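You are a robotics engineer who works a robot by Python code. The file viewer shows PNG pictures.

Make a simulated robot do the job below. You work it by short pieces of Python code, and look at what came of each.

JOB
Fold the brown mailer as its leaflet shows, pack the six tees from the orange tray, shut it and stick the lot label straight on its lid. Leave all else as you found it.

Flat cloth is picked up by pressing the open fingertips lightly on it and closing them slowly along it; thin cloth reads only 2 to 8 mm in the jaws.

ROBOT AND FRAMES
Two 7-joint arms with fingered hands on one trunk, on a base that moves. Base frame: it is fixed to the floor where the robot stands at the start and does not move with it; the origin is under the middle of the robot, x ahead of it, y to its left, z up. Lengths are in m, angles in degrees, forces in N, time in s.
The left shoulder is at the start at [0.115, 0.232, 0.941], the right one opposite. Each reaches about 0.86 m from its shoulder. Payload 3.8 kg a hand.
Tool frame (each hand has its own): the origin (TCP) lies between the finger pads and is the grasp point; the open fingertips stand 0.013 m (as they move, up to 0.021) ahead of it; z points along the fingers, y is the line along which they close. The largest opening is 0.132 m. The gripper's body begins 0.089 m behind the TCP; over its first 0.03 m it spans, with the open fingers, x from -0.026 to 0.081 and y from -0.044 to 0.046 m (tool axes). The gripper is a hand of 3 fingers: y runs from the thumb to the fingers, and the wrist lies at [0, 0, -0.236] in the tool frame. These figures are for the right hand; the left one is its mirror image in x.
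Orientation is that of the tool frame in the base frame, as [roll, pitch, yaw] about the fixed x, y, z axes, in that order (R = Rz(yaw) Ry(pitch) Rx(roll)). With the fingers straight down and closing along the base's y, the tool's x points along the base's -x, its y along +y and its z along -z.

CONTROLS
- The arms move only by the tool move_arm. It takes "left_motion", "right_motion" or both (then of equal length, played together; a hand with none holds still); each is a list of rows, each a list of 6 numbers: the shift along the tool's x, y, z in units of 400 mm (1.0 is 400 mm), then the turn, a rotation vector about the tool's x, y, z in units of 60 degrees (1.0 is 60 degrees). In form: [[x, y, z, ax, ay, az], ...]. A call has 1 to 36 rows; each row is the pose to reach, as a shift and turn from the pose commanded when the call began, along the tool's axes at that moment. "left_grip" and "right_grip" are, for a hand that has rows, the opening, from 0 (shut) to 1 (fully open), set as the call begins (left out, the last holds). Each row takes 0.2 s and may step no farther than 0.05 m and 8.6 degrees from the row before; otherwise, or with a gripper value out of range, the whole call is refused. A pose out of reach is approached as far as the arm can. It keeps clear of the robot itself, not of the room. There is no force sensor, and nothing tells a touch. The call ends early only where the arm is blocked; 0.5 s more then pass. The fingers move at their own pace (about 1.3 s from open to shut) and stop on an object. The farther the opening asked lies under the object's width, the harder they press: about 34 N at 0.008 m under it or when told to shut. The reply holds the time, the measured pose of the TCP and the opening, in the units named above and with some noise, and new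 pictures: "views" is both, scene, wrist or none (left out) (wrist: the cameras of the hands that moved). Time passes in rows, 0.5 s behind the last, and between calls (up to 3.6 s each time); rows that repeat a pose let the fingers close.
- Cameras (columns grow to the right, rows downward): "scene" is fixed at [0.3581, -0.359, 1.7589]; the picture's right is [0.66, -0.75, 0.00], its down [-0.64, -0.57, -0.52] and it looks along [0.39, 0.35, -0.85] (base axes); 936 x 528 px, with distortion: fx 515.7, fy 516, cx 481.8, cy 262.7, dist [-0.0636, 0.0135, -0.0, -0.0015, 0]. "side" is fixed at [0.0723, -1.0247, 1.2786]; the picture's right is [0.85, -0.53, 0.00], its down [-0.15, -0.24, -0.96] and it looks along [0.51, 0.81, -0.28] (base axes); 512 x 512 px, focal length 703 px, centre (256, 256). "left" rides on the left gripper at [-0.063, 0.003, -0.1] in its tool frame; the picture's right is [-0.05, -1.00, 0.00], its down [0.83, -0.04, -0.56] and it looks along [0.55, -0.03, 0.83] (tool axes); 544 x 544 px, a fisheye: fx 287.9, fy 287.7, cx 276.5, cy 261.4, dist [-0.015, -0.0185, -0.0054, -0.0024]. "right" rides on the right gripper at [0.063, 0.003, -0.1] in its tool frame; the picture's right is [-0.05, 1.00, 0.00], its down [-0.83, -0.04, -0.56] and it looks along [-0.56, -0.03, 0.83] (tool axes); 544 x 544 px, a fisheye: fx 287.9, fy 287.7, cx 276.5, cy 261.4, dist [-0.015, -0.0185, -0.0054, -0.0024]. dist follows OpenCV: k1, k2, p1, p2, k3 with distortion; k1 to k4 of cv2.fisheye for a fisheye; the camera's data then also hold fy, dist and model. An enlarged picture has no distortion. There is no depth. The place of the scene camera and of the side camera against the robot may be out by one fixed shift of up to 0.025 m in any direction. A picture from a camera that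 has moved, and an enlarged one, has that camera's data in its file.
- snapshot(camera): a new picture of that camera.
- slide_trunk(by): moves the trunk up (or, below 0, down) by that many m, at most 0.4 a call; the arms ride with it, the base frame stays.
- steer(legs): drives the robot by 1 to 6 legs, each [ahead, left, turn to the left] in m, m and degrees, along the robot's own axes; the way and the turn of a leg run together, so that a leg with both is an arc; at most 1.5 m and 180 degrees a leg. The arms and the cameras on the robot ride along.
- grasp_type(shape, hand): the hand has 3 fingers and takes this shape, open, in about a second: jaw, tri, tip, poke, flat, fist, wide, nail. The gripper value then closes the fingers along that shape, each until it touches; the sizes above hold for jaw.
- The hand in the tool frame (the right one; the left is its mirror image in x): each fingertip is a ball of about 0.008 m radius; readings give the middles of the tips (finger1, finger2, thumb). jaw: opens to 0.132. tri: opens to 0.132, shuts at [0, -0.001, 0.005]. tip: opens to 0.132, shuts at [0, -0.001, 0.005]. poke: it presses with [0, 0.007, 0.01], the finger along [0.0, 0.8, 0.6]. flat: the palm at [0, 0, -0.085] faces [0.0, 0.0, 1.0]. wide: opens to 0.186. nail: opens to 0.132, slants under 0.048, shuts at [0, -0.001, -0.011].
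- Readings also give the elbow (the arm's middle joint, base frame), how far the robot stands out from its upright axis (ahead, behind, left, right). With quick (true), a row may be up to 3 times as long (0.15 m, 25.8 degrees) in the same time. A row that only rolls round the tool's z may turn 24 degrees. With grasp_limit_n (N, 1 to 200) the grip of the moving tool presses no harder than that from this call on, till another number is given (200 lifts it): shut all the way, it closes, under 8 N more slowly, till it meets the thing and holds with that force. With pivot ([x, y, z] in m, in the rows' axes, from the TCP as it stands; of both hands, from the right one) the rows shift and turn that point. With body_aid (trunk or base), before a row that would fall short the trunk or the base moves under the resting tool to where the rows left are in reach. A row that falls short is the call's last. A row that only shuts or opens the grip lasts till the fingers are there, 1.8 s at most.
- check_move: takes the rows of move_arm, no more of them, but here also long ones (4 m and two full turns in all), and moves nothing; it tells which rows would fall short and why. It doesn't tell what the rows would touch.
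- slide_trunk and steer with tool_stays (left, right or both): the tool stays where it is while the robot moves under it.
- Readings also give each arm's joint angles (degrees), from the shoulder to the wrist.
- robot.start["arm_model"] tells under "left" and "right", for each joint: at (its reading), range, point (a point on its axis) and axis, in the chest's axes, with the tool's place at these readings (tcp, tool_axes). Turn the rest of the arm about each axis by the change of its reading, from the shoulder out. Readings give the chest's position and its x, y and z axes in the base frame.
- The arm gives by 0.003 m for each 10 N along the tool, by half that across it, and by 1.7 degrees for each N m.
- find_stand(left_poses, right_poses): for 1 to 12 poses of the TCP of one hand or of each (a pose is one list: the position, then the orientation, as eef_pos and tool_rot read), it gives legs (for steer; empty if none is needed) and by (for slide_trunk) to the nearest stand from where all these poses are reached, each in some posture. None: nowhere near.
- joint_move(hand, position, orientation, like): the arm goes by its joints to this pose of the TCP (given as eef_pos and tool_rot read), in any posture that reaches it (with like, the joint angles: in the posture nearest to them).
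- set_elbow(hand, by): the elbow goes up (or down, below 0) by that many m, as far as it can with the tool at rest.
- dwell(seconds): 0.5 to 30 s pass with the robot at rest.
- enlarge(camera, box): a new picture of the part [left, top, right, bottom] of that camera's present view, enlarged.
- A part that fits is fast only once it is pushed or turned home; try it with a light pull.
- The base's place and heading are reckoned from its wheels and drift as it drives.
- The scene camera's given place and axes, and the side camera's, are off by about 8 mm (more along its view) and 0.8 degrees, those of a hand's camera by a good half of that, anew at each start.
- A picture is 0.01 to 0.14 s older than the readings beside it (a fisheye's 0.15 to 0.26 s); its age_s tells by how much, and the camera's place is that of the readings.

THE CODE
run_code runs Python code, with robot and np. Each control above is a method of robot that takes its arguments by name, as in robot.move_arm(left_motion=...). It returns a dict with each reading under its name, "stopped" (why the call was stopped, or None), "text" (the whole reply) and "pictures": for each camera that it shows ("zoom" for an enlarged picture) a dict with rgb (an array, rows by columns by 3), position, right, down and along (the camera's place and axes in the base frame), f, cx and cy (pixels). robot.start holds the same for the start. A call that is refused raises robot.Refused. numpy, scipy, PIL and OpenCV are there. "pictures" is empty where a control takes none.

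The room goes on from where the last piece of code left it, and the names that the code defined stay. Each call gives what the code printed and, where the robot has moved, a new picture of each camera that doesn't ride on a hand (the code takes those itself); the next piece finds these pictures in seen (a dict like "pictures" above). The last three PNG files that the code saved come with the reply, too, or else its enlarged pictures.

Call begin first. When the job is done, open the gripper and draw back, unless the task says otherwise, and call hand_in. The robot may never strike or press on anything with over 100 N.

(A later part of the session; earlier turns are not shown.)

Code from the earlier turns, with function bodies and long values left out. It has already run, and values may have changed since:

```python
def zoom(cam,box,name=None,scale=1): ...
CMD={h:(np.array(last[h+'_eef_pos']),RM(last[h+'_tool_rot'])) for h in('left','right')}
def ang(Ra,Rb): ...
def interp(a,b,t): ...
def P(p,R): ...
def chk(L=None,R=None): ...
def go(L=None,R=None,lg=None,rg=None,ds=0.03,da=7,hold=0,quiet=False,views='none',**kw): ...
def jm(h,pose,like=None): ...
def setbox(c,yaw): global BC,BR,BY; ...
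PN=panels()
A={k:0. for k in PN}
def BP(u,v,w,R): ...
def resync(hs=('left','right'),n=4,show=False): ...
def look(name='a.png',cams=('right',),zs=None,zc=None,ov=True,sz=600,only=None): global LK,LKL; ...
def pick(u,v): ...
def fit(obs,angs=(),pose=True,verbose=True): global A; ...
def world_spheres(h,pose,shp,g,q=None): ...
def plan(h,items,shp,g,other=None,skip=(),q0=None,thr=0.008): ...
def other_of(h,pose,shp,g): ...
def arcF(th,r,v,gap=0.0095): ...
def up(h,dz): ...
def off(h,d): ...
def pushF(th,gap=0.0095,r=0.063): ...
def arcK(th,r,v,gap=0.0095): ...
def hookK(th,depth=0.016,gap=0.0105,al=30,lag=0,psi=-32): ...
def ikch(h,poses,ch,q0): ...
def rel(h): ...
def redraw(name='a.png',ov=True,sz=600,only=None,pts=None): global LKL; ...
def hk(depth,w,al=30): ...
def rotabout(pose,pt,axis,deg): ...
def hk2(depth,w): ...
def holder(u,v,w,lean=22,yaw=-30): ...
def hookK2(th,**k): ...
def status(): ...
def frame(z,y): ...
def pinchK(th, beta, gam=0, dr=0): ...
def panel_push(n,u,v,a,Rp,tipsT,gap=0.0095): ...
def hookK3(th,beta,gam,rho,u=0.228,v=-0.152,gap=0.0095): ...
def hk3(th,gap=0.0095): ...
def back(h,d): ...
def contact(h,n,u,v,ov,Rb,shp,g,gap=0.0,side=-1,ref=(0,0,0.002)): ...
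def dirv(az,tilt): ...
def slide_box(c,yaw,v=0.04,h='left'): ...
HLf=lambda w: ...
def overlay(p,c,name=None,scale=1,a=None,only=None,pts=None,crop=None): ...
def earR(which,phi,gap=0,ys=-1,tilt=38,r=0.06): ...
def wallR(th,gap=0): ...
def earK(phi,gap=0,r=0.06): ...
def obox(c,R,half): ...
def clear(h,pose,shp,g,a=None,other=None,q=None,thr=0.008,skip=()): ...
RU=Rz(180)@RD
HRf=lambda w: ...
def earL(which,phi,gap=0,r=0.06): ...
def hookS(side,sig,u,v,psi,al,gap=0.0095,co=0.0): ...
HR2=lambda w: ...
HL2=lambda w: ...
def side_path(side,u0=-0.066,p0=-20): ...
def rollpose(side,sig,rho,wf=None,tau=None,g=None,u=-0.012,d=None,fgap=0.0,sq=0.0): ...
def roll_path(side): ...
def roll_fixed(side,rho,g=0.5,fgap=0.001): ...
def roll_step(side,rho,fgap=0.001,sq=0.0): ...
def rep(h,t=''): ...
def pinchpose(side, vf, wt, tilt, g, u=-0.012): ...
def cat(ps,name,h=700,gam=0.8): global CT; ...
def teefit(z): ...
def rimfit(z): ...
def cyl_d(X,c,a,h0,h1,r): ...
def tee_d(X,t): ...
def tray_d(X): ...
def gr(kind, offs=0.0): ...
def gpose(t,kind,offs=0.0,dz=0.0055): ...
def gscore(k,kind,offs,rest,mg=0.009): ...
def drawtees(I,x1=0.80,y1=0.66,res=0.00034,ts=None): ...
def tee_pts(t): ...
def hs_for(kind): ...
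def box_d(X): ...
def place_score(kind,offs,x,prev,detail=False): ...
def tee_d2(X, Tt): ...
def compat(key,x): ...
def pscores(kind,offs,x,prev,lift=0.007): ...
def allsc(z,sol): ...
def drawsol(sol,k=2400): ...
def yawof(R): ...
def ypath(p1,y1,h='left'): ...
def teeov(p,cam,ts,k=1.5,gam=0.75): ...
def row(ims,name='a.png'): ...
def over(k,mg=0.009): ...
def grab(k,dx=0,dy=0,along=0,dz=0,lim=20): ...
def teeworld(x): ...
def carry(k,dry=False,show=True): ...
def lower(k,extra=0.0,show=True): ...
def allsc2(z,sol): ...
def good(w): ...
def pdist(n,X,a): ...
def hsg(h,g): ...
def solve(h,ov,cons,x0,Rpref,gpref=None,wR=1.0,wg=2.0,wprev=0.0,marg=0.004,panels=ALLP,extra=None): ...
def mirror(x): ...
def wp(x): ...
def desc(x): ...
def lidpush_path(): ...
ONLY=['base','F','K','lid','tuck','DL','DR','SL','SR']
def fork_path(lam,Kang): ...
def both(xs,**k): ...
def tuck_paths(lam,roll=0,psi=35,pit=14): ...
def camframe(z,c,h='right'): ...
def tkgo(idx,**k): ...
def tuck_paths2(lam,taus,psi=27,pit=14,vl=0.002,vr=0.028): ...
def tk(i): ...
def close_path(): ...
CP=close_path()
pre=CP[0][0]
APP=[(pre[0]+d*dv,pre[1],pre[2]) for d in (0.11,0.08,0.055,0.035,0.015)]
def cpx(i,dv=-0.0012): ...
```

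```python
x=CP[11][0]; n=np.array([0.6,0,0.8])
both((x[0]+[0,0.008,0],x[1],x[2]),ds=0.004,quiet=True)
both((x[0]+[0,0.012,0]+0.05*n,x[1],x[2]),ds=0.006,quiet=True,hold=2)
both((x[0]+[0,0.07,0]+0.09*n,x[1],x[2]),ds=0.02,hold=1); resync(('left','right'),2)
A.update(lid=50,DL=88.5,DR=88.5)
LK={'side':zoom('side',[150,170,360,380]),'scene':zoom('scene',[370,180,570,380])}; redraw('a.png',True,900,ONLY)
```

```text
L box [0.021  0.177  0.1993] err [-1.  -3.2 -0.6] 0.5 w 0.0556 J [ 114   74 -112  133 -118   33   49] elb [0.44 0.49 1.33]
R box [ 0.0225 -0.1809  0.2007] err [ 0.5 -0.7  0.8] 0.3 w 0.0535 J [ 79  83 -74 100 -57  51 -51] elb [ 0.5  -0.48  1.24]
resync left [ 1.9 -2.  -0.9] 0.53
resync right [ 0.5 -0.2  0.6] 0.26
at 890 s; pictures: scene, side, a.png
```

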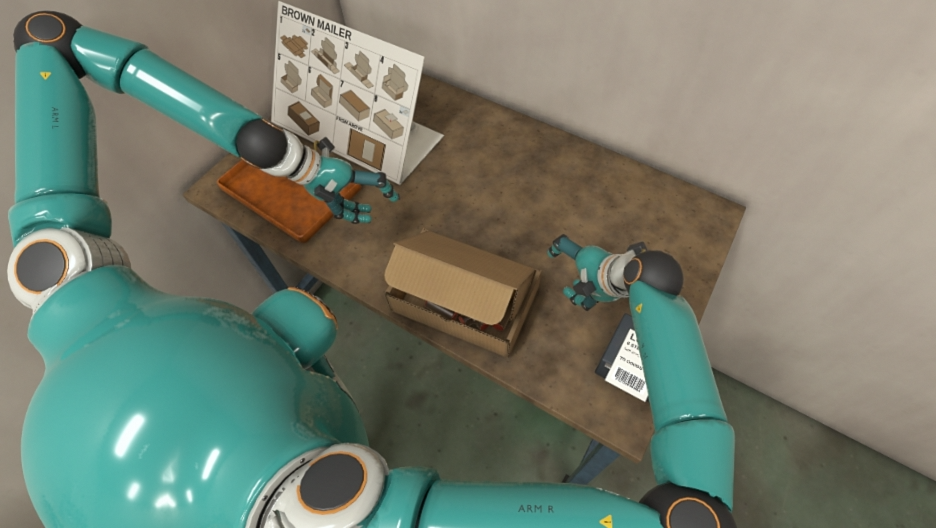

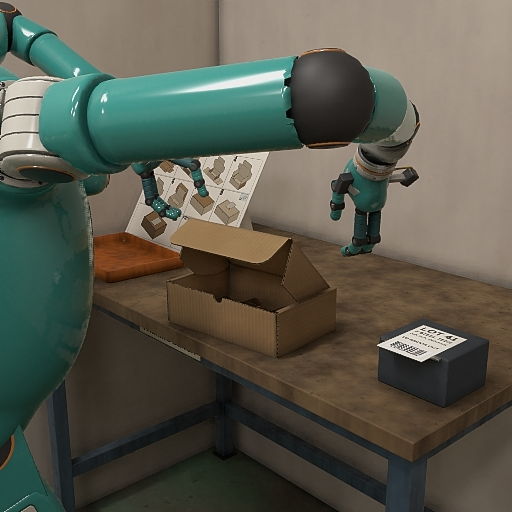

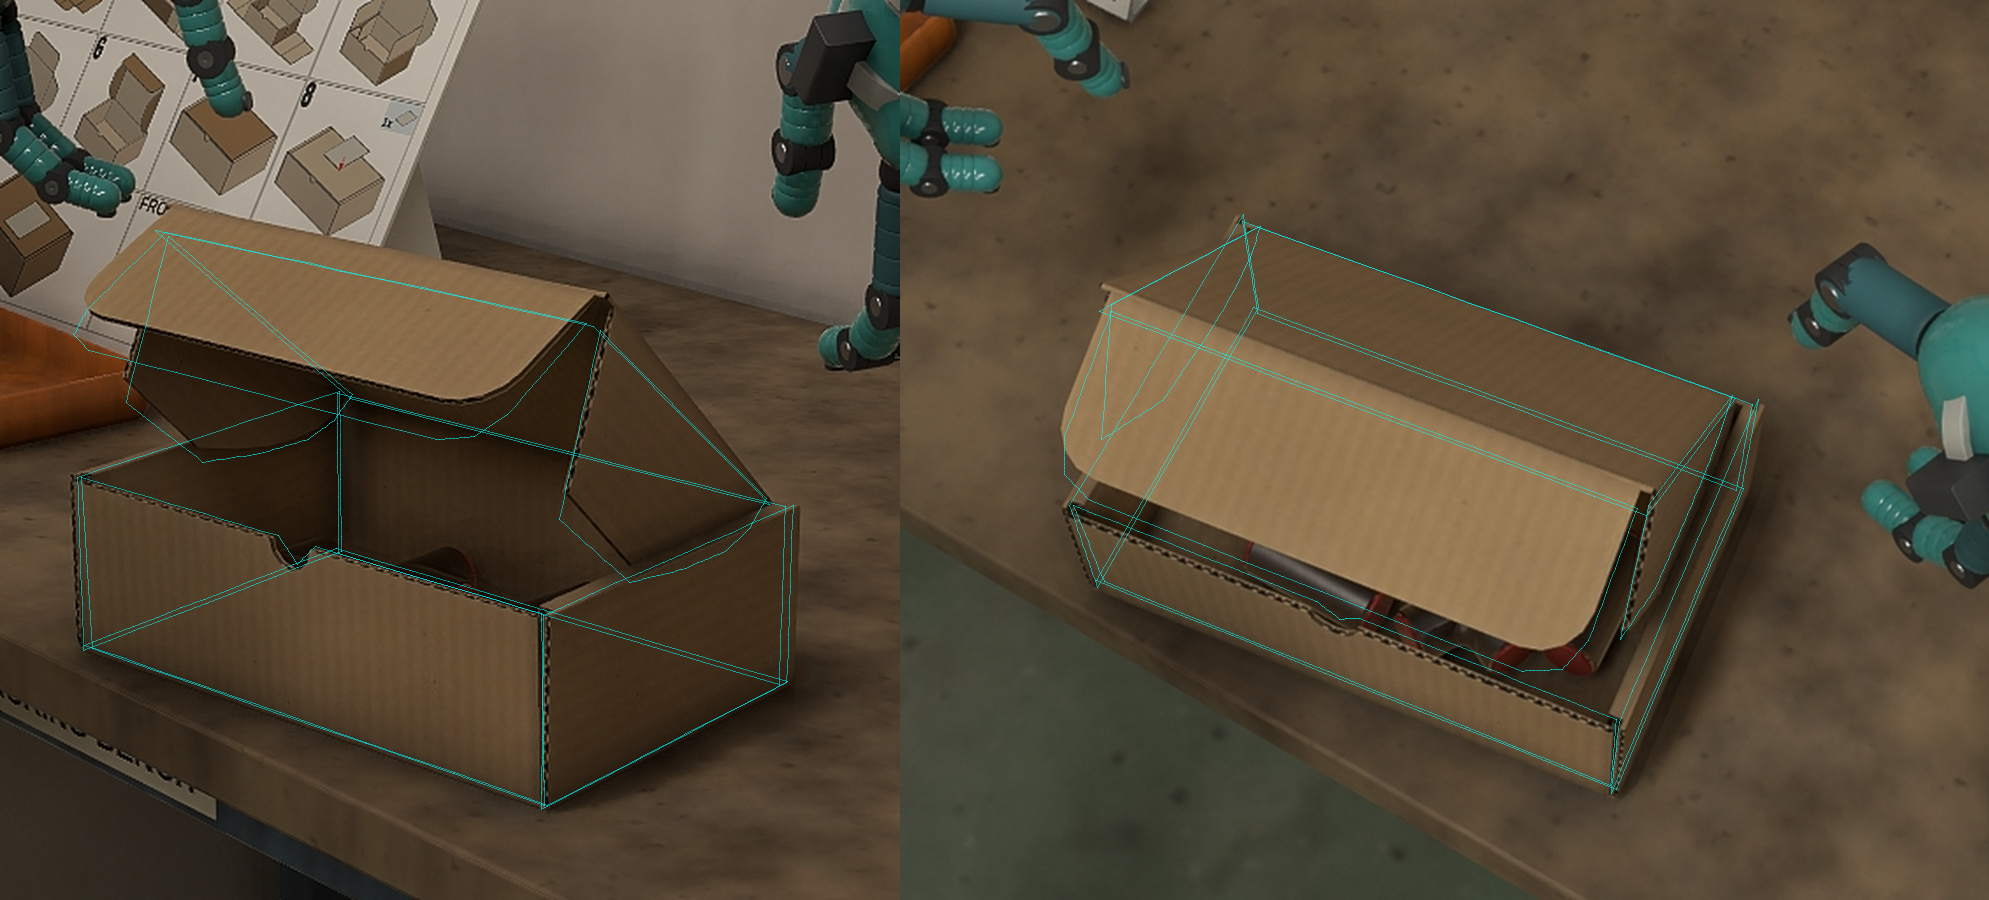

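```python
obs=[(pick(606,294),'lid',0.32,-0.117,-0.003),(pick(1103,285),'lid',0.32,0.117,-0.003),(pick(1652,491),'lid',0.32,-0.117,-0.003),(pick(568,492),'DR',0.289,-0.186,-0.0015),(pick(124,375),'DL',0.289,0.186,-0.0015),
(pick(150,325),'tuck',(0.393,0.09,-0.0015),(0.393,-0.09,-0.0015)),(pick(420,395),'tuck',(0.393,0.09,-0.0015),(0.393,-0.09,-0.0015)),(pick(1200,516),'tuck',(0.393,0.09,-0.003),(0.393,-0.09,-0.003)),(pick(1480,627),'tuck',(0.393,0.09,-0.003),(0.393,-0.09,-0.003)),
(pick(547,808),'base',-0.083,-0.129,-0.003),(pick(795,683),'base',0.083,-0.129,-0.003),(pick(549,616),'SR',-0.083,-0.208,-0.003),(pick(801,508),'SR',0.083,-0.208,-0.003),(pick(74,477),'SL',-0.083,0.208,-0.003),(pick(1614,797),'base',-0.083,-0.129,-0.003),(pick(1622,723),'SR',-0.083,-0.208,-0.003),(pick(1066,503),'SL',-0.083,0.208,-0.003)]
fit(obs,('lid','tuck'))
def tuckin_path(mode,lean=22,g0=0.42):
    out=[]; a,b=('thtip','ftip') if mode=='th' else ('ftip','thtip'); pa={'thtip':'thend','ftip':'fend'}; sg=1 if mode=='th' else -1
    x=(np.array([-0.06,0.0,0.19]),frame([0.5,-0.3,-0.8],sg*np.array([0.9,0,0.45])),g0)
    for lam,t_,gap in ((44,68,0.007),(44,68,0),(48,76,0),(51,86,0),(53,97,0),(55,108,0),(59,109,0),(63,109,0),(67,108,0),(70,106,0)):
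        ov={'lid':lam,'tuck':t_}; an=np.radians(lam+t_/2+2)
        y=sg*np.array([np.sin(an),0,-np.cos(an)]); z=np.array([-np.cos(an),-np.tan(np.radians(lean)),-np.sin(an)])
        cons=[dict(tip=a,part=pa[a],panel='tuck',side=-1,uv=(0.367,0.0),wuv=(0.7,0.3),gap=gap),dict(tip=b,part=pa[b],panel='lid',side=-1,uv=(0.28,0.0),wuv=(0.05,0.05),gap=gap)]
        x,info=solve('left',ov,cons,x,frame(z,y),gpref=g0,wR=0.8,wg=40,wprev=0.3,panels=('lid','tuck','F'),marg=max(0.004,gap))
        out.append((x,ov)); print(lam,t_,desc(x),info)
    return out
BS=BP(0.083+0.024+0.003,-0.005,0.028,RU); qR=plan('right',[(P(BS[0]+[0,0,0.12],BS[1]),{}),(BS,{}),(BS,{'lid':90})],'jaw',0.02); oth=world_spheres('right',BS,'jaw',0.02,qR)
TI={}
for mode,q0 in (('th',[100,55,-90,125,-110,60,-80.]),('f',[100,55,-90,125,-110,60,110.])):
    TI[mode]=tuckin_path(mode); plan('left',[(wp(x),ov) for x,ov in TI[mode][::3]],'jaw',0.42,other=oth,q0=np.array(q0))
```

```text
box [ 0.711  -0.0139  0.8035] yaw 17.6 {'lid': np.float64(46.3), 'tuck': np.float64(66.5)} res [-0.5 -0.7 -1.1  2.1 -1.5  2.6  0.8 -1.5 -1.  -2.   0.6  0.  -0.7  0.   1.1  0.   0.6  0.   0.5 -2.6  1.6 -2.   0.   0.5  1.   1.4  0.8  1.6 -0.7  0.  -1.3
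 -0.5  1.3  0.5]
{} [102  31 -91  63 -75  79 -50]  m35 []
{} [ 89  24 -89  57 -85  72 -52]  m41 ['K/f-1 3', 'lid/f-0 5']
{'lid': 90} [ 89  24 -89  57 -85  72 -52]  m41 ['K/f-1 3', 'lid/f-0 6']
44 68 p[-0.045  0.     0.2  ] z[ 0.13 -0.33 -0.94] y[ 0.99 -0.03  0.15] g0.42 ([('tuck', [0.366, 0.0], 'tip7.0', 'd7.0'), ('lid', [0.313, -0.002], 'tip7.0', 'd7.0')], [])
44 68 p[-0.042  0.     0.19 ] z[ 0.05 -0.34 -0.94] y[ 1.   -0.03  0.07] g0.42 ([('tuck', [0.366, 0.0], 'tip0.0', 'd0.0'), ('lid', [0.302, -0.002], 'tip-0.0', 'd-0.0')], [])
48 76 p[-0.048  0.     0.177] z[ 0.18 -0.34 -0.92] y[ 0.98 -0.03  0.2 ] g0.42 ([('tuck', [0.366, 0.0], 'tip0.0', 'd0.0'), ('lid', [0.299, -0.003], 'tip-0.0', 'd-0.0')], [])
51 86 p[-0.049  0.     0.166] z[ 0.29 -0.34 -0.9 ] y[ 0.95 -0.04  0.32] g0.42 ([('tuck', [0.366, 0.0], 'tip-0.0', 'd-0.0'), ('lid', [0.296, -0.003], 'tip-0.0', 'd-0.0')], [])
53 97 p[-0.047  0.     0.156] z[ 0.36 -0.35 -0.87] y[ 0.92 -0.03  0.39] g0.42 ([('tuck', [0.366, 0.0], 'tip-0.0', 'd-0.0'), ('lid', [0.289, -0.002], 'tip-0.0', 'd-0.0')], [])
55 108 p[-0.043  0.001  0.146] z[ 0.4  -0.36 -0.84] y[ 0.9  -0.02  0.44] g0.42 ([('tuck', [0.367, 0.0], 'tip-0.0', 'd-0.0'), ('lid', [0.281, -0.002], 'tip-0.0', 'd-0.0')], [])
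59 109 p[-0.046  0.001  0.137] z[ 0.46 -0.36 -0.81] y[ 0.87 -0.02  0.5 ] g0.42 ([('tuck', [0.367, 0.0], 'tip-0.0', 'd-0.0'), ('lid', [0.28, -0.001], 'tip-0.0', 'd-0.0')], [])
63 109 p[-0.05   0.001  0.128] z[ 0.51 -0.36 -0.78] y[ 0.83 -0.02  0.56] g0.42 ([('tuck', [0.367, 0.0], 'tip-0.0', 'd-0.0'), ('lid', [0.28, -0.001], 'tip-0.0', 'd-0.0')], [])
67 108 p[-0.054  0.001  0.119] z[ 0.57 -0.36 -0.74] y[ 0.79 -0.02  0.61] g0.42 ([('tuck', [0.367, 0.0], 'tip-0.0', 'd-0.0'), ('lid', [0.281, -0.001], 'tip-0.0', 'd-0.0')], [])
70 106 p[-0.058  0.001  0.112] z[ 0.61 -0.36 -0.71] y[ 0.76 -0.02  0.66] g0.42 ([('tuck', [0.367, 0.0], 'tip-0.0', 'd-0.0'), ('lid', [0.283, -0.002], 'tip-0.0', 'd-0.0')], [])
{'lid': 44, 'tuck': 68} [106  37 -83 109 -93  63 -75]  m33 ['lid/f+tip 7', 'tuck/thtip 7', 'OTHER cam/fore 6']
{'lid': 51, 'tuck': 86} [ 105   34  -89  116 -111   63  -62]  m26 ['lid/f+tip -0', 'tuck/thtip -0', 'OTHER cam/fore 26']
{'lid': 59, 'tuck': 109} [ 105   30  -96  121 -130   68  -48]  m22 ['lid/f+tip -0', 'tuck/thtip -0', 'OTHER f-1/fore 56']
{'lid': 70, 'tuck': 106} [ 111   19 -108  123 -142   74  -32]  m20 ['F/thtip 5', 'lid/f+tip -0', 'tuck/thtip -0']
44 68 p[-0.049  0.002  0.201] z[ 0.05 -0.37 -0.93] y[-1.   -0.   -0.05] g0.42 ([('tuck', [0.366, -0.0], 'tip7.0', 'd7.0'), ('lid', [0.313, 0.0], 'tip7.0', 'd7.0')], [])
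44 68 p[-0.046  0.002  0.191] z[-0.04 -0.38 -0.93] y[-1.    0.    0.04] g0.42 ([('tuck', [0.367, -0.0], 'tip0.0', 'd0.0'), ('lid', [0.302, 0.0], 'tip-0.0', 'd-0.0')], [])
48 76 p[-0.052  0.002  0.178] z[ 0.1  -0.38 -0.92] y[-0.99  0.   -0.11] g0.42 ([('tuck', [0.366, -0.0], 'tip0.0', 'd0.0'), ('lid', [0.3, 0.0], 'tip-0.0', 'd-0.0')], [])
51 86 p[-0.054  0.002  0.166] z[ 0.23 -0.37 -0.9 ] y[-0.97  0.   -0.24] g0.42 ([('tuck', [0.366, -0.0], 'tip-0.0', 'd-0.0'), ('lid', [0.296, 0.0], 'tip-0.0', 'd-0.0')], [])
53 97 p[-0.052  0.002  0.155] z[ 0.31 -0.37 -0.88] y[-0.94 -0.   -0.34] g0.42 ([('tuck', [0.366, -0.0], 'tip-0.0', 'd-0.0'), ('lid', [0.291, 0.001], 'tip-0.0', 'd-0.0')], [])
55 108 p[-0.047  0.002  0.145] z[ 0.36 -0.37 -0.86] y[-0.92 -0.   -0.39] g0.42 ([('tuck', [0.367, -0.0], 'tip-0.0', 'd-0.0'), ('lid', [0.282, 0.001], 'tip-0.0', 'd-0.0')], [])
59 109 p[-0.051  0.002  0.135] z[ 0.42 -0.37 -0.83] y[-0.89 -0.   -0.45] g0.42 ([('tuck', [0.367, -0.0], 'tip-0.0', 'd-0.0'), ('lid', [0.281, 0.0], 'tip-0.0', 'd-0.0')], [])
63 109 p[-0.055  0.002  0.126] z[ 0.47 -0.37 -0.8 ] y[-0.86 -0.   -0.51] g0.42 ([('tuck', [0.367, -0.0], 'tip-0.0', 'd-0.0'), ('lid', [0.281, 0.0], 'tip-0.0', 'd-0.0')], [])
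67 108 p[-0.059  0.002  0.117] z[ 0.53 -0.37 -0.76] y[-0.82 -0.   -0.57] g0.42 ([('tuck', [0.367, -0.0], 'tip-0.0', 'd-0.0'), ('lid', [0.282, 0.001], 'tip-0.0', 'd-0.0')], [])
70 106 p[-0.061 -0.005  0.112] z[ 0.53 -0.14 -0.84] y[-0.82  0.19 -0.55] g0.42 ([('tuck', [0.363, 0.0], 'tip-0.0', 'd-0.0'), ('lid', [0.281, -0.012], 'tip0.0', 'd0.0')], [('F', 'f-tip', np.float64(3.1))])
{'lid': 44, 'tuck': 68} [103  39 -82 109 -88  60 103]  m34 ['lid/thtip 7', 'tuck/f-tip 7', 'OTHER th1/fore 27']
{'lid': 51, 'tuck': 86} [  98   36  -81  116 -111   66  115]  m26 ['lid/thtip -0', 'tuck/f-tip -0', 'OTHER th1/fore 48']
{'lid': 59, 'tuck': 109} [  92   31  -84  121 -131   76  123]  m22 ['lid/thtip -0', 'tuck/f-tip -0']
{'lid': 70, 'tuck': 106} [ 108   17  -98  112 -121   78  124]  m31 ['F/f-tip 4', 'lid/thtip 0', 'tuck/f-tip 0']
at 890 s; pictures: none, as the robot has not moved
```

```python
import inspect
print(A)
print(PN)
status()
```

```text
{'base': 0.0, 'F': 88, 'K': 90, 'lid': np.float64(46.25830103199311), 'tuck': np.float64(66.51313832523765), 'eFL': 90, 'eKL': 90, 'SL': 90, 'TL': 90, 'IL': 90, 'DL': 88.5, 'eFR': 90, 'eKR': 90, 'SR': 90, 'TR': 90, 'IR': 90, 'DR': 88.5}
{'base': (None, None, None, [(-0.081, -0.128), (0.081, -0.128), (0.081, 0.128), (-0.081, 0.128)]), 'F': ('base', (-0.081, 0, -0.0015), (0, 1, 0), [(-0.081, -0.125), (-0.16, -0.125), (-0.16, -0.01), (-0.15, 0), (-0.16, 0.01), (-0.16, 0.125), (-0.081, 0.125)]), 'K': ('base', (0.081, 0, -0.0015), (0, -1, 0), [(0.081, -0.125), (0.16, -0.125), (0.16, 0.125), (0.081, 0.125)]), 'lid': ('K', (0.16, 0, -0.0015), (0, -1, 0), [(0.16, -0.117), (0.32, -0.117), (0.32, 0.117), (0.16, 0.117)]), 'tuck': ('lid', (0.32, 0, -0.0015), (0, -1, 0), [(0.32, -0.1125), (0.373, -0.1125), (0.387, -0.107), (0.393, -0.093), (0.393, 0.093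), (0.387, 0.107), (0.373, 0.1125), (0.32, 0.1125)]), 'eFL': ('F', (0, 0.125, -0.0015), (1, 0, 0), [(-0.085, 0.125), (-0.085, 0.2), (-0.088, 0.202), (-0.142, 0.202), (-0.154, 0.178), (-0.158, 0.125)]), 'eKL': ('K', (0, 0.125, -0.0015), (1, 0, 0), [(0.085, 0.125), (0.085, 0.2), (0.088, 0.202), (0.142, 0.202), (0.154, 0.178), (0.158, 0.125)]), 'SL': ('base', (0, 0.128, -0.0015), (1, 0, 0), [(-0.083, 0.128), (0.083, 0.128), (0.083, 0.207), (-0.083, 0.207)]), 'TL': ('SL', (0, 0.207, -0.0015), (1, 0, 0), [(-0.079, 0.207), (0.079, 0.207), (0.079, 0.2135), (-0.079, 0.2135)]), 'IL': ('TL', (0, 0.2135, -0.0015), (1, 0, 0), [(-0.079, 0.2135), (0.079, 0.2135), (0.076, 0.289), (0.059, 0.289), (0.057, 0.292), (0.03, 0.292), (0.028, 0.289), (-0.028, 0.289), (-0.03, 0.292), (-0.057, 0.292), (-0.059, 0.289), (-0.076, 0.289)]), 'DL': ('lid', (0, 0.117, -0.0015), (1, 0, 0), [(0.162, 0.117), (0.165, 0.132), (0.175, 0.147), (0.2, 0.167), (0.23, 0.186), (0.289, 0.186), (0.313, 0.117)]), 'eFR': ('F', (0, -0.125, -0.0015), (-1, 0, 0), [(-0.085, -0.125), (-0.085, -0.2), (-0.088, -0.202), (-0.142, -0.202), (-0.154, -0.178), (-0.158, -0.125)]), 'eKR': ('K', (0, -0.125, -0.0015), (-1, 0, 0), [(0.085, -0.125), (0.085, -0.2), (0.088, -0.202), (0.142, -0.202), (0.154, -0.178), (0.158, -0.125)]), 'SR': ('base', (0, -0.128, -0.0015), (-1, 0, 0), [(-0.083, -0.128), (0.083, -0.128), (0.083, -0.207), (-0.083, -0.207)]), 'TR': ('SR', (0, -0.207, -0.0015), (-1, 0, 0), [(-0.079, -0.207), (0.079, -0.207), (0.079, -0.2135), (-0.079, -0.2135)]), 'IR': ('TR', (0, -0.2135, -0.0015), (-1, 0, 0), [(-0.079, -0.2135), (0.079, -0.2135), (0.076, -0.289), (0.059, -0.289), (0.057, -0.292), (0.03, -0.292), (0.028, -0.289), (-0.028, -0.289), (-0.03, -0.292), (-0.057, -0.292), (-0.059, -0.289), (-0.076, -0.289)]), 'DR': ('lid',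 (0, -0.117, -0.0015), (-1, 0, 0), [(0.162, -0.117), (0.165, -0.132), (0.175, -0.147), (0.2, -0.167), (0.23, -0.186), (0.289, -0.186), (0.313, -0.117)])}
L box [0.0233 0.1775 0.199 ] err [0.1 0.  0. ] 0.0 w 0.0556 J [ 114   74 -112  133 -118   33   49] elb [0.44 0.49 1.33]
R box [ 0.0227 -0.1808  0.2005] err [0. 0. 0.] 0.1 w 0.0535 J [ 79  83 -74 100 -57  50 -50] elb [ 0.5  -0.48  1.24]
at 890 s; pictures: none, as the robot has not moved
```

```python
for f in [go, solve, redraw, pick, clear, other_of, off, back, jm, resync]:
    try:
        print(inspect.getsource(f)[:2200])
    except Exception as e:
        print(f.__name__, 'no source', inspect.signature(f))
look('a.png',cams=('left','right'),zs=[150,150,370,370],zc=[370,180,570,380],ov=True,sz=480)
```

```text
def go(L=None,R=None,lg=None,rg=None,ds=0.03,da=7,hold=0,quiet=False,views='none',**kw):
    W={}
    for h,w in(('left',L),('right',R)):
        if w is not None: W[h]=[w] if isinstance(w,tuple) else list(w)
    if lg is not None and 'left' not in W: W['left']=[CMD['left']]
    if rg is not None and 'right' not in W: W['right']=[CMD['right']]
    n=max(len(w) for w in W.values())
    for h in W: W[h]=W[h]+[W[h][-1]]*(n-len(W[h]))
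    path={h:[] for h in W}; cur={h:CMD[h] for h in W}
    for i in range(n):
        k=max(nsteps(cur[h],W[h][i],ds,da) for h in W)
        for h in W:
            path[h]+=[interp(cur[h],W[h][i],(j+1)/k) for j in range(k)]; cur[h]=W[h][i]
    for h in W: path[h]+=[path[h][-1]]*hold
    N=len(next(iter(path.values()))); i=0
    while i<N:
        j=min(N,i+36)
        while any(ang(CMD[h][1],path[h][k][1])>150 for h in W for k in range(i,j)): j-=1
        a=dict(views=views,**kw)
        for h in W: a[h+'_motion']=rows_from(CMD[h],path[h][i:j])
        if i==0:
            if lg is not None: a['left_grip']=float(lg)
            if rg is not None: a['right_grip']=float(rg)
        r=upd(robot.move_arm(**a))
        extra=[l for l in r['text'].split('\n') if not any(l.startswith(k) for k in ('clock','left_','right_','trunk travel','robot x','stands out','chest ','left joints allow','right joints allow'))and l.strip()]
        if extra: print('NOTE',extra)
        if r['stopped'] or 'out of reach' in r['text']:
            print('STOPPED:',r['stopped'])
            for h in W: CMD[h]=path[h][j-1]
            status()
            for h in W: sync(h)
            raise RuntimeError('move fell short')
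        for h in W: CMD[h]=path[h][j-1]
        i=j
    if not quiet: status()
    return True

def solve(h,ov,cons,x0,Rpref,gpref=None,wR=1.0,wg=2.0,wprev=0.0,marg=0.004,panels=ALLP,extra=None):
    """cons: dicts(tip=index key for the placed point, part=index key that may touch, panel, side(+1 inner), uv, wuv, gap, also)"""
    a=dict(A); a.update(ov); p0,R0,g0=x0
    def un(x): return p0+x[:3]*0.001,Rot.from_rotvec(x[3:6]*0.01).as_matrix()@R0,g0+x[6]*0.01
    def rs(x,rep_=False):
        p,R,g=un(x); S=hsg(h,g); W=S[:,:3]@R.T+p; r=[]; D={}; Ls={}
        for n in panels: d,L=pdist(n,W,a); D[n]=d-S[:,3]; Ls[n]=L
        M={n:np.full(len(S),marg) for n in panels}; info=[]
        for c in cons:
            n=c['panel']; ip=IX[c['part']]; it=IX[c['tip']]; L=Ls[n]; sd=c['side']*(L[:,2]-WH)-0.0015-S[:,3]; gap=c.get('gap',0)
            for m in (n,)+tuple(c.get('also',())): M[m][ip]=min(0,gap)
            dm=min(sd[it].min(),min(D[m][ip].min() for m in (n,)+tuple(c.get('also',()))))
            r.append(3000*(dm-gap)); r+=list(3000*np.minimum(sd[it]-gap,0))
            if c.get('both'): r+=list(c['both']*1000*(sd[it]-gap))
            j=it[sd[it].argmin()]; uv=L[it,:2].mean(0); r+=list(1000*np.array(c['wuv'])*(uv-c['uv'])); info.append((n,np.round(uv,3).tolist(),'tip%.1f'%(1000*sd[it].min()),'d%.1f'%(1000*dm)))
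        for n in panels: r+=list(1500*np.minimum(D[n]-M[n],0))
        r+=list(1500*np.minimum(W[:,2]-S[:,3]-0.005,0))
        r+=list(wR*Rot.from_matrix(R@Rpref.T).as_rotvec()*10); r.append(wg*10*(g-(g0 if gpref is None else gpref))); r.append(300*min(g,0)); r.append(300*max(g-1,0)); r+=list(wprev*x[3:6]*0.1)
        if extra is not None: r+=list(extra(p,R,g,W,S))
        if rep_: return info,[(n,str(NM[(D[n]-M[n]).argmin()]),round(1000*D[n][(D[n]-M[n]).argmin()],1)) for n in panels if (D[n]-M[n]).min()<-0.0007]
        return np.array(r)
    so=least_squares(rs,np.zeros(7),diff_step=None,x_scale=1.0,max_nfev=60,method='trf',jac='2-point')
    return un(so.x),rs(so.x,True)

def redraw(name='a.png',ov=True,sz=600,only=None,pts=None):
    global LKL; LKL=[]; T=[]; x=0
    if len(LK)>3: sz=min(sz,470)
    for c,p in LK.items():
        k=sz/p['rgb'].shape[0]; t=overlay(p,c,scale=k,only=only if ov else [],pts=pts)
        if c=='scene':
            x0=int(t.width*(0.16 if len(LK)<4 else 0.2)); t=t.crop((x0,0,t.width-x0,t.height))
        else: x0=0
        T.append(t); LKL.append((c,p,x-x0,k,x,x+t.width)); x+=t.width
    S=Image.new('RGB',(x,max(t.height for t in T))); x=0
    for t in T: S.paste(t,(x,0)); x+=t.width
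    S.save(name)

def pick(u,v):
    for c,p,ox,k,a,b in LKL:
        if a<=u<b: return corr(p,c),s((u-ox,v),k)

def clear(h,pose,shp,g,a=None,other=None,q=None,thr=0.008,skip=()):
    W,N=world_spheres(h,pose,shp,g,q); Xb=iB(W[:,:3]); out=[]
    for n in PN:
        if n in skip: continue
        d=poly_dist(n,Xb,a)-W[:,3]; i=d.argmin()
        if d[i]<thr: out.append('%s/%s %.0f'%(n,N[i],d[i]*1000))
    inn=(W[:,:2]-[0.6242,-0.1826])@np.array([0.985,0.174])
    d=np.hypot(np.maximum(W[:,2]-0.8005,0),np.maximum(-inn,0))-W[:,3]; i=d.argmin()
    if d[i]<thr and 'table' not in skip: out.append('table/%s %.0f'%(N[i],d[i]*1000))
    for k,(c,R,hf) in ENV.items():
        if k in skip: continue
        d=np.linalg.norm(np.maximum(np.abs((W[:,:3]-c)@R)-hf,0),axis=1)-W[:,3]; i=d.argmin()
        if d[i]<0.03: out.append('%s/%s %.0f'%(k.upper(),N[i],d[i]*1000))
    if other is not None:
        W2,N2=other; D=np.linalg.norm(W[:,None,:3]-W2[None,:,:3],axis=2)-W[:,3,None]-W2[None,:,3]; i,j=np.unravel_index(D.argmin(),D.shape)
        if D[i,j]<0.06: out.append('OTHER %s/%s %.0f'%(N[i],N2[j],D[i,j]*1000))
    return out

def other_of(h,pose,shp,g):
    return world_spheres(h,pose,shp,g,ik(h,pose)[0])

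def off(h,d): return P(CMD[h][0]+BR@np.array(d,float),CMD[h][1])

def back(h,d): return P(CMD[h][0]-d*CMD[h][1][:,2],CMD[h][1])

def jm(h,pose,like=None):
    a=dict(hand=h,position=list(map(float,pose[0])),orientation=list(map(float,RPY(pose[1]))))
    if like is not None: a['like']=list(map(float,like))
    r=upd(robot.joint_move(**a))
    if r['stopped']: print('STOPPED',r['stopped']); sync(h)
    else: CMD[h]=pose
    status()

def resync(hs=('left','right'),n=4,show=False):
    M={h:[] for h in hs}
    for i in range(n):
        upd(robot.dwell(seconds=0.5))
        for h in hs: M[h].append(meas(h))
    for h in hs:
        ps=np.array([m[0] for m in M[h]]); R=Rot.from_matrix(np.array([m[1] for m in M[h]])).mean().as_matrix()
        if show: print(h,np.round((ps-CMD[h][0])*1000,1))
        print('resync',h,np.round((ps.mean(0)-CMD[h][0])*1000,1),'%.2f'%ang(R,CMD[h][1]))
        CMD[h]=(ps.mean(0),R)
at 890 s; pictures: a.png
```

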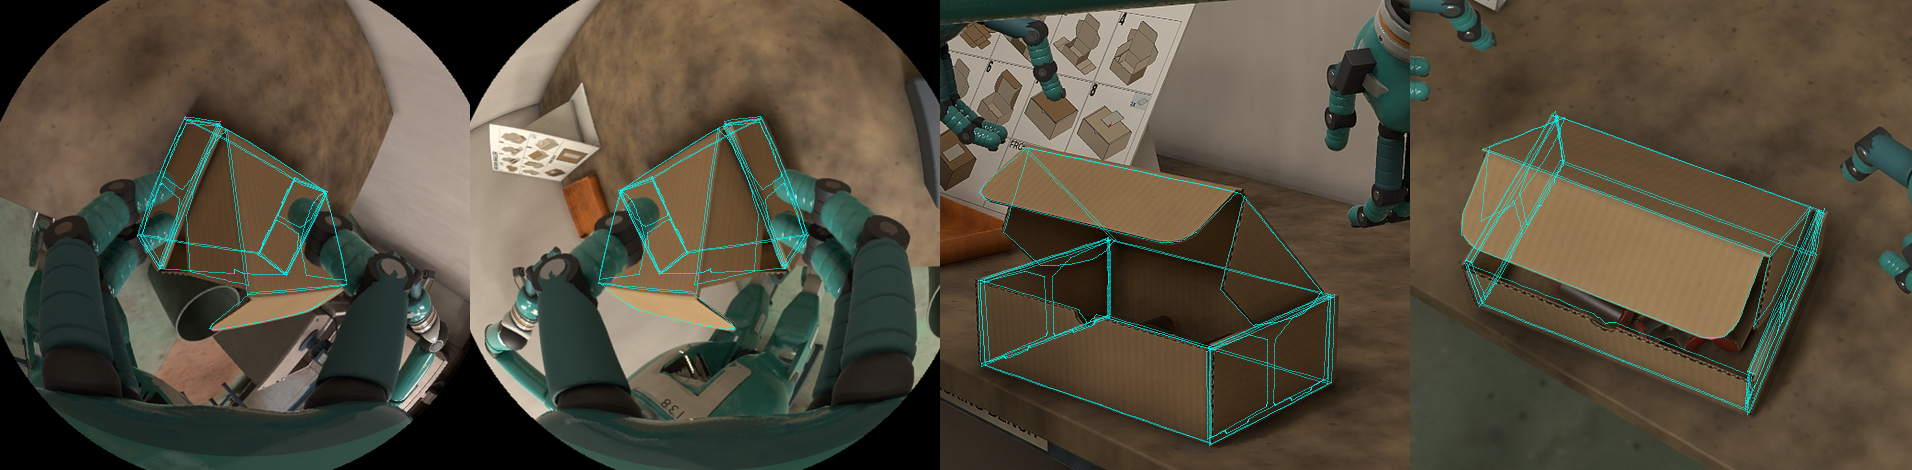

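```python
print(BC,BY)
for zz in ([0,0,-1],[-0.1,0.3,-1],[-0.15,0.45,-1]):
    Rb=frame(zz,RU[:,1]); BSx=BP(0.110,-0.005,0.028,Rb)
    print('--- z',zz); q=plan('right',[(BSx,{})],'jaw',0.02,thr=0.03)
    oth=other_of('right',BSx,'jaw',0.02)
    for m in ('f','th'):
        print(m); plan('left',[(wp(x),ov) for x,ov in TI[m][:3]+TI[m][5:6]+TI[m][-1:]],'jaw',0.42,other=oth,skip=('lid','tuck'))
for m in TI:
    for x,ov in TI[m]: print(m,ov,desc(x))
print(RU)
```

```text
[ 0.711  -0.0139  0.8035] 17.59105993230636
--- z [0, 0, -1]
{} [ 89  24 -90  57 -85  72 -52]  m42 ['base/f-tip 21', 'K/f-1 3', 'lid/f-0 5', 'table/f+tip 18']
f
{'lid': 44, 'tuck': 68} [105  40 -84 109 -87  58 103]  m34 ['OTHER th1/fore 27']
{'lid': 44, 'tuck': 68} [101  39 -82 105 -83  59  98]  m38 ['OTHER blk/fore 29']
{'lid': 48, 'tuck': 76} [100  38 -82 112 -97  61 108]  m31 ['OTHER blk/fore 41']
{'lid': 55, 'tuck': 108} [  94   33  -83  119 -125   72  120]  m23 ['OTHER th1/fore 59']
{'lid': 70, 'tuck': 106} [ 108   17  -98  112 -121   78  124]  m31 ['F/f-tip 4']
th
{'lid': 44, 'tuck': 68} [107  37 -85 109 -92  61 -75]  m33 ['OTHER cam/fore 6']
{'lid': 44, 'tuck': 68} [103  38 -83 106 -88  62 -80]  m36 ['OTHER cam/fore 1']
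{'lid': 48, 'tuck': 76} [ 105   36  -86  112 -100   61  -70]  m31 ['OTHER cam/fore 12']
{'lid': 55, 'tuck': 108} [ 104   32  -93  119 -124   65  -54]  m23 ['OTHER cam/fore 44']
{'lid': 70, 'tuck': 106} [ 111   19 -108  123 -142   74  -32]  m20 ['F/thtip 5']
--- z [-0.1, 0.3, -1]
{} [ 84  26 -83  46 -71  73 -68]  m40 ['base/f-tip 19', 'K/f-2 5', 'lid/f-0 10', 'table/f+tip 14']
f
{'lid': 44, 'tuck': 68} [105  40 -84 109 -87  58 103]  m34 []
{'lid': 44, 'tuck': 68} [101  39 -82 105 -83  59  98]  m38 []
{'lid': 48, 'tuck': 76} [100  38 -82 112 -97  61 108]  m31 []
{'lid': 55, 'tuck': 108} [  94   33  -83  119 -125   72  120]  m23 []
{'lid': 70, 'tuck': 106} [ 108   17  -98  112 -121   78  124]  m31 ['F/f-tip 4']
th
{'lid': 44, 'tuck': 68} [107  37 -85 109 -92  61 -75]  m33 ['OTHER cam/fore 44']
{'lid': 44, 'tuck': 68} [103  38 -83 106 -88  62 -80]  m36 ['OTHER cam/fore 40']
{'lid': 48, 'tuck': 76} [ 105   36  -86  112 -100   61  -70]  m31 ['OTHER cam/fore 46']
{'lid': 55, 'tuck': 108} [ 104   32  -93  119 -124   65  -54]  m23 []
{'lid': 70, 'tuck': 106} [ 111   19 -108  123 -142   74  -32]  m20 ['F/thtip 5']
--- z [-0.15, 0.45, -1]
{} [ 83  24 -81  38 -64  76 -76]  m35 ['base/f-tip 19', 'K/f-2 5', 'lid/f-0 13', 'table/f+tip 13']
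f
{'lid': 44, 'tuck': 68} [105  40 -84 109 -87  58 103]  m34 []
{'lid': 44, 'tuck': 68} [101  39 -82 105 -83  59  98]  m38 []
{'lid': 48, 'tuck': 76} [100  38 -82 112 -97  61 108]  m31 []
{'lid': 55, 'tuck': 108} [  94   33  -83  119 -125   72  120]  m23 []
{'lid': 70, 'tuck': 106} [ 108   17  -98  112 -121   78  124]  m31 ['F/f-tip 4']
th
{'lid': 44, 'tuck': 68} [107  37 -85 109 -92  61 -75]  m33 ['OTHER cam/fore 52']
{'lid': 44, 'tuck': 68} [103  38 -83 106 -88  62 -80]  m36 ['OTHER cam/fore 51']
{'lid': 48, 'tuck': 76} [ 105   36  -86  112 -100   61  -70]  m31 ['OTHER cam/fore 51']
{'lid': 55, 'tuck': 108} [ 104   32  -93  119 -124   65  -54]  m23 []
{'lid': 70, 'tuck': 106} [ 111   19 -108  123 -142   74  -32]  m20 ['F/thtip 5']
th {'lid': 44, 'tuck': 68} p[-0.045  0.     0.2  ] z[ 0.13 -0.33 -0.94] y[ 0.99 -0.03  0.15] g0.42
th {'lid': 44, 'tuck': 68} p[-0.042  0.     0.19 ] z[ 0.05 -0.34 -0.94] y[ 1.   -0.03  0.07] g0.42
th {'lid': 48, 'tuck': 76} p[-0.048  0.     0.177] z[ 0.18 -0.34 -0.92] y[ 0.98 -0.03  0.2 ] g0.42
th {'lid': 51, 'tuck': 86} p[-0.049  0.     0.166] z[ 0.29 -0.34 -0.9 ] y[ 0.95 -0.04  0.32] g0.42
th {'lid': 53, 'tuck': 97} p[-0.047  0.     0.156] z[ 0.36 -0.35 -0.87] y[ 0.92 -0.03  0.39] g0.42
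th {'lid': 55, 'tuck': 108} p[-0.043  0.001  0.146] z[ 0.4  -0.36 -0.84] y[ 0.9  -0.02  0.44] g0.42
th {'lid': 59, 'tuck': 109} p[-0.046  0.001  0.137] z[ 0.46 -0.36 -0.81] y[ 0.87 -0.02  0.5 ] g0.42
th {'lid': 63, 'tuck': 109} p[-0.05   0.001  0.128] z[ 0.51 -0.36 -0.78] y[ 0.83 -0.02  0.56] g0.42
th {'lid': 67, 'tuck': 108} p[-0.054  0.001  0.119] z[ 0.57 -0.36 -0.74] y[ 0.79 -0.02  0.61] g0.42
th {'lid': 70, 'tuck': 106} p[-0.058  0.001  0.112] z[ 0.61 -0.36 -0.71] y[ 0.76 -0.02  0.66] g0.42
f {'lid': 44, 'tuck': 68} p[-0.049  0.002  0.201] z[ 0.05 -0.37 -0.93] y[-1.   -0.   -0.05] g0.42
f {'lid': 44, 'tuck': 68} p[-0.046  0.002  0.191] z[-0.04 -0.38 -0.93] y[-1.    0.    0.04] g0.42
f {'lid': 48, 'tuck': 76} p[-0.052  0.002  0.178] z[ 0.1  -0.38 -0.92] y[-0.99  0.   -0.11] g0.42
f {'lid': 51, 'tuck': 86} p[-0.054  0.002  0.166] z[ 0.23 -0.37 -0.9 ] y[-0.97  0.   -0.24] g0.42
f {'lid': 53, 'tuck': 97} p[-0.052  0.002  0.155] z[ 0.31 -0.37 -0.88] y[-0.94 -0.   -0.34] g0.42
f {'lid': 55, 'tuck': 108} p[-0.047  0.002  0.145] z[ 0.36 -0.37 -0.86] y[-0.92 -0.   -0.39] g0.42
f {'lid': 59, 'tuck': 109} p[-0.051  0.002  0.135] z[ 0.42 -0.37 -0.83] y[-0.89 -0.   -0.45] g0.42
f {'lid': 63, 'tuck': 109} p[-0.055  0.002  0.126] z[ 0.47 -0.37 -0.8 ] y[-0.86 -0.   -0.51] g0.42
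f {'lid': 67, 'tuck': 108} p[-0.059  0.002  0.117] z[ 0.53 -0.37 -0.76] y[-0.82 -0.   -0.57] g0.42
f {'lid': 70, 'tuck': 106} p[-0.061 -0.005  0.112] z[ 0.53 -0.14 -0.84] y[-0.82  0.19 -0.55] g0.42
[[ 1. -0.  0.]
 [-0. -1.  0.]
 [ 0.  0. -1.]]
at 890 s; pictures: none, as the robot has not moved
```

```python
Rb=frame([-0.13,0.3,-1],RU[:,1]); BS2=BP(0.109,-0.005,0.028,Rb)
pr=[BP(0.07,-0.17,0.21,BR.T@CMD['right'][1]),BP(0.135,-0.07,0.17,Rb),BP(0.125,-0.015,0.06,Rb),BS2]
def dense(h,ws,n=3,start=None):
    c=start or CMD[h]; o=[]
    for w in ws:
        o+=[interp(c,w,(i+1)/n) for i in range(n)]; c=w
    return o
plan('right',[(p,{}) for p in dense('right',pr)],'jaw',0.02,thr=0.02)
x0=TI['f'][0][0]
pl=[BP(0.0,0.14,0.27,BR.T@CMD['left'][1]),BP(*(x0[0]-0.06*x0[1][:,2]),x0[1]),wp(x0)]
print(ang(CMD['left'][1],wp(x0)[1]))
plan('left',[(p,{}) for p in dense('left',pl)],'jaw',0.42,other=other_of('right',BS2,'jaw',0.02),thr=0.02)
print(chk(R=pr))
print(chk(L=pl))
```

```text
{} [ 75  79 -67  97 -61  54 -48]  m46 []
{} [ 75  76 -65  93 -62  57 -48]  m49 []
{} [ 76  74 -66  90 -63  58 -48]  m53 []
{} [ 85  62 -73  78 -62  68 -54]  m46 []
{} [ 93  49 -81  62 -60  77 -64]  m37 []
{} [ 98  29 -88  34 -58  89 -78]  m24 []
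{} [ 94  28 -86  37 -61  85 -75]  m28 []
{} [ 91  26 -84  38 -64  82 -74]  m31 []
{} [ 88  22 -83  36 -67  80 -74]  m33 []
{} [ 87  23 -83  39 -68  78 -72]  m35 ['K/f-2 15', 'lid/f-1 17']
{} [ 86  23 -83  41 -69  77 -71]  m37 ['K/f-2 9', 'lid/f-0 14']
{} [ 84  24 -83  43 -70  75 -70]  m38 ['base/f-tip 19', 'K/f-2 4', 'lid/f-0 11', 'table/f+tip 14']
66.8358905708175
{} [  86   74  -72  134 -110   54   38]  m9 []
{} [  86   72  -66  134 -107   59   39]  m9 []
{} [  91   70  -66  134 -103   61   41]  m9 []
{} [102  61 -74 128 -97  64  65]  m15 []
{} [106  52 -77 120 -89  65  84]  m23 []
{} [108  45 -79 111 -81  63 101]  m31 []
{} [107  43 -80 111 -83  62 102]  m32 []
{} [105  41 -81 110 -86  61 103]  m33 []
{} [103  39 -82 109 -88  60 103]  m34 ['lid/thtip 13', 'tuck/f-tip 10']
every row is in reach
right fingertips at the last pose, as now bent (base frame): [[0.836, -0.013, 0.815], [0.814, -0.021, 0.819], [0.807, 0.05, 0.837]]
{'stopped': None, 'text': 'every row is in reach\nright fingertips at the last pose, as now bent (base frame): [[0.836, -0.013, 0.815], [0.814, -0.021, 0.819], [0.807, 0.05, 0.837]]', 'every row is in reach': '', 'right fingertips at the last pose, as now bent (base frame)': [[0.836, -0.013, 0.815], [0.814, -0.021, 0.819], [0.807, 0.05, 0.837]], 'pictures': {}}
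every row is in reach
left fingertips at the last pose, as now bent (base frame): [[0.625, -0.026, 0.993], [0.631, -0.048, 1.002], [0.697, -0.015, 1.002]]
{'stopped': None, 'text': 'every row is in reach\nleft fingertips at the last pose, as now bent (base frame): [[0.625, -0.026, 0.993], [0.631, -0.048, 1.002], [0.697, -0.015, 1.002]]', 'every row is in reach': '', 'left fingertips at the last pose, as now bent (base frame)': [[0.625, -0.026, 0.993], [0.631, -0.048, 1.002], [0.697, -0.015, 1.002]], 'pictures': {}}
at 890 s; pictures: scene, side
```

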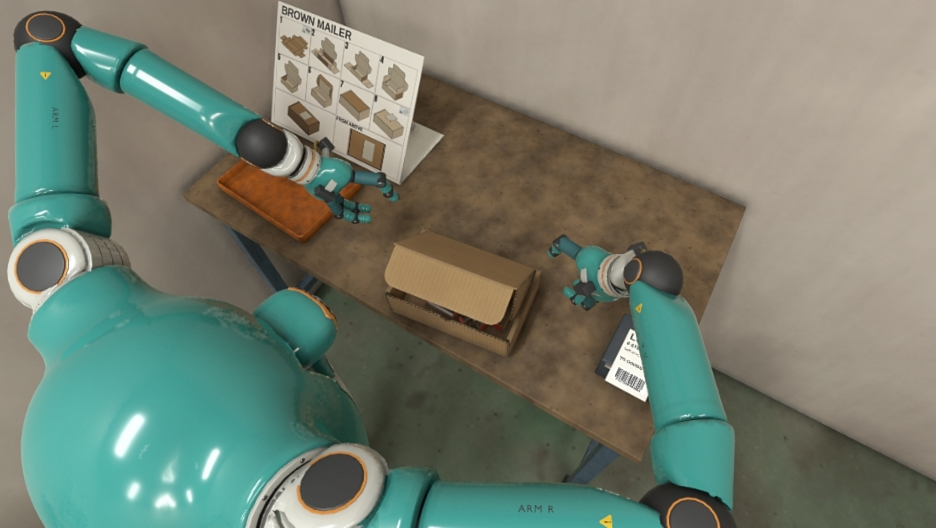

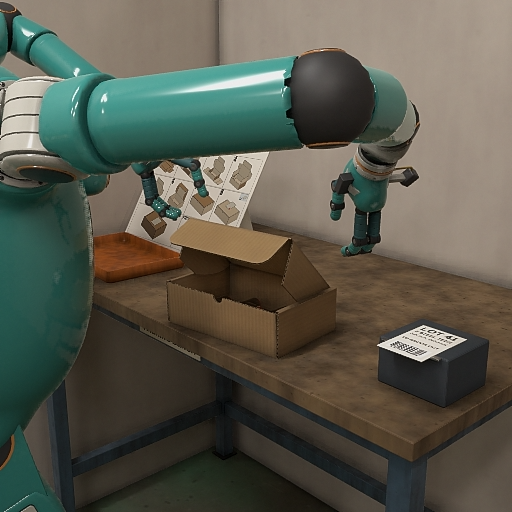

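```python
go(R=pr[0],rg=0.02,hold=3,quiet=True)
go(R=pr[1:3],quiet=True)
go(L=pl[:2],quiet=True)
resync()
go(R=pr[3],ds=0.01)
look('a.png',cams=('left','right'),zs=[150,130,390,370],zc=[370,180,570,380],ov=True,sz=480,only=ONLY)
```

```text
resync left [-4.5  3.5 -0.9] 0.36
resync right [-0.  -2.2 -0. ] 0.23
L box [-0.0549  0.0289  0.2552] err [-0.3 -0.1 -0.3] 0.0 w 0.0556 J [ 126   46 -100  112  -68   46   95] elb [0.52 0.34 1.38]
R box [ 0.1106 -0.0026  0.0293] err [1.6 2.4 1.3] 0.3 w 0.0032 J [ 86  24 -86  43 -67  74 -70] elb [ 0.63 -0.21  1.14]
at 900 s; pictures: scene, side, a.png
```

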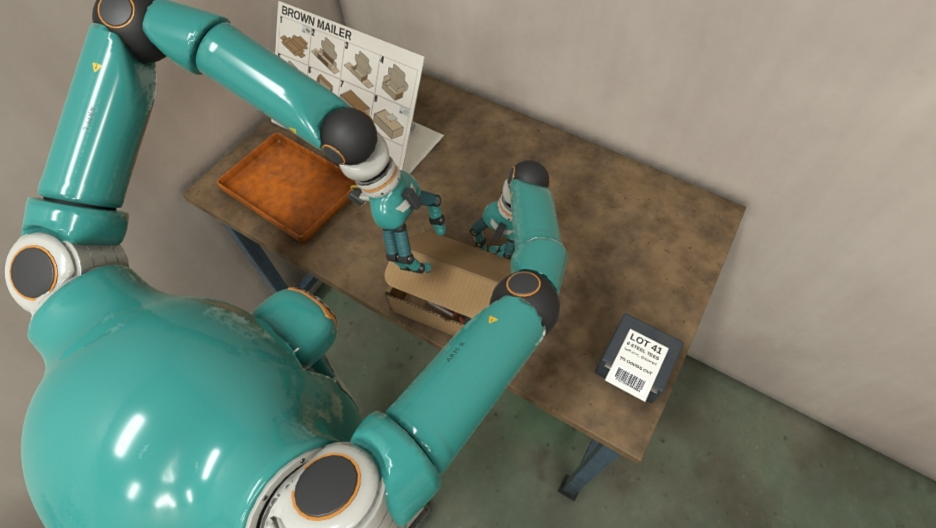

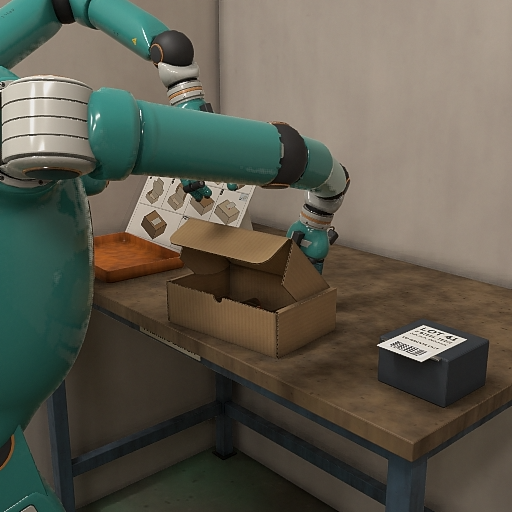

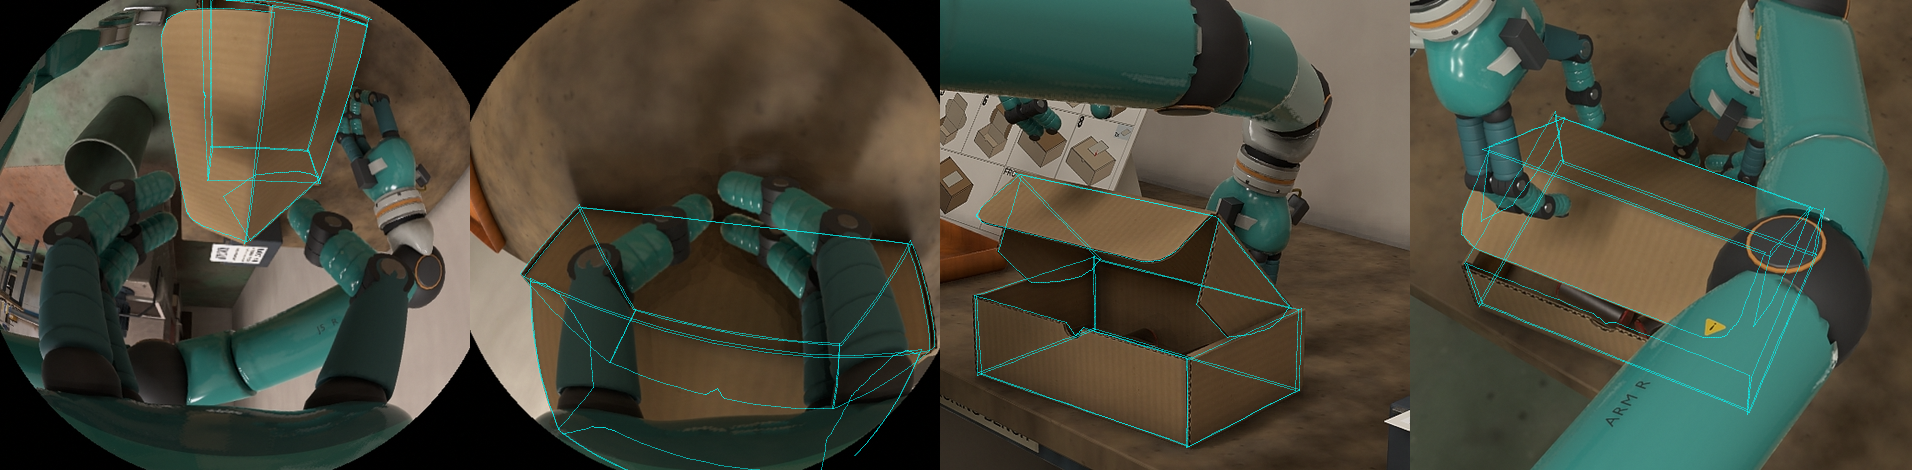

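```python
T_=TI['f']
go(L=wp(T_[0][0]),ds=0.015,quiet=True); resync(('left',),3)
go(L=[wp(x) for x,ov in T_[:5]],ds=0.006,da=2.5)
A.update(T_[4][1])
look('a.png',cams=('left',),zs=[150,160,360,370],zc=[370,180,570,380],ov=True,sz=620,only=ONLY)
```

```text
resync left [-0.  -0.3  0.8] 0.32
L box [-0.0502  0.0019  0.1546] err [ 2.  -0.  -0.7] 0.4 w 0.0561 J [ 128   29 -114  118 -113   38  138] elb [0.54 0.25 1.37]
R box [ 0.1108 -0.0021  0.0305] err [1.8 2.9 2.5] 0.3 w 0.0032 J [ 86  24 -86  44 -67  74 -69] elb [ 0.63 -0.21  1.14]
at 906 s; pictures: scene, side, a.png
```

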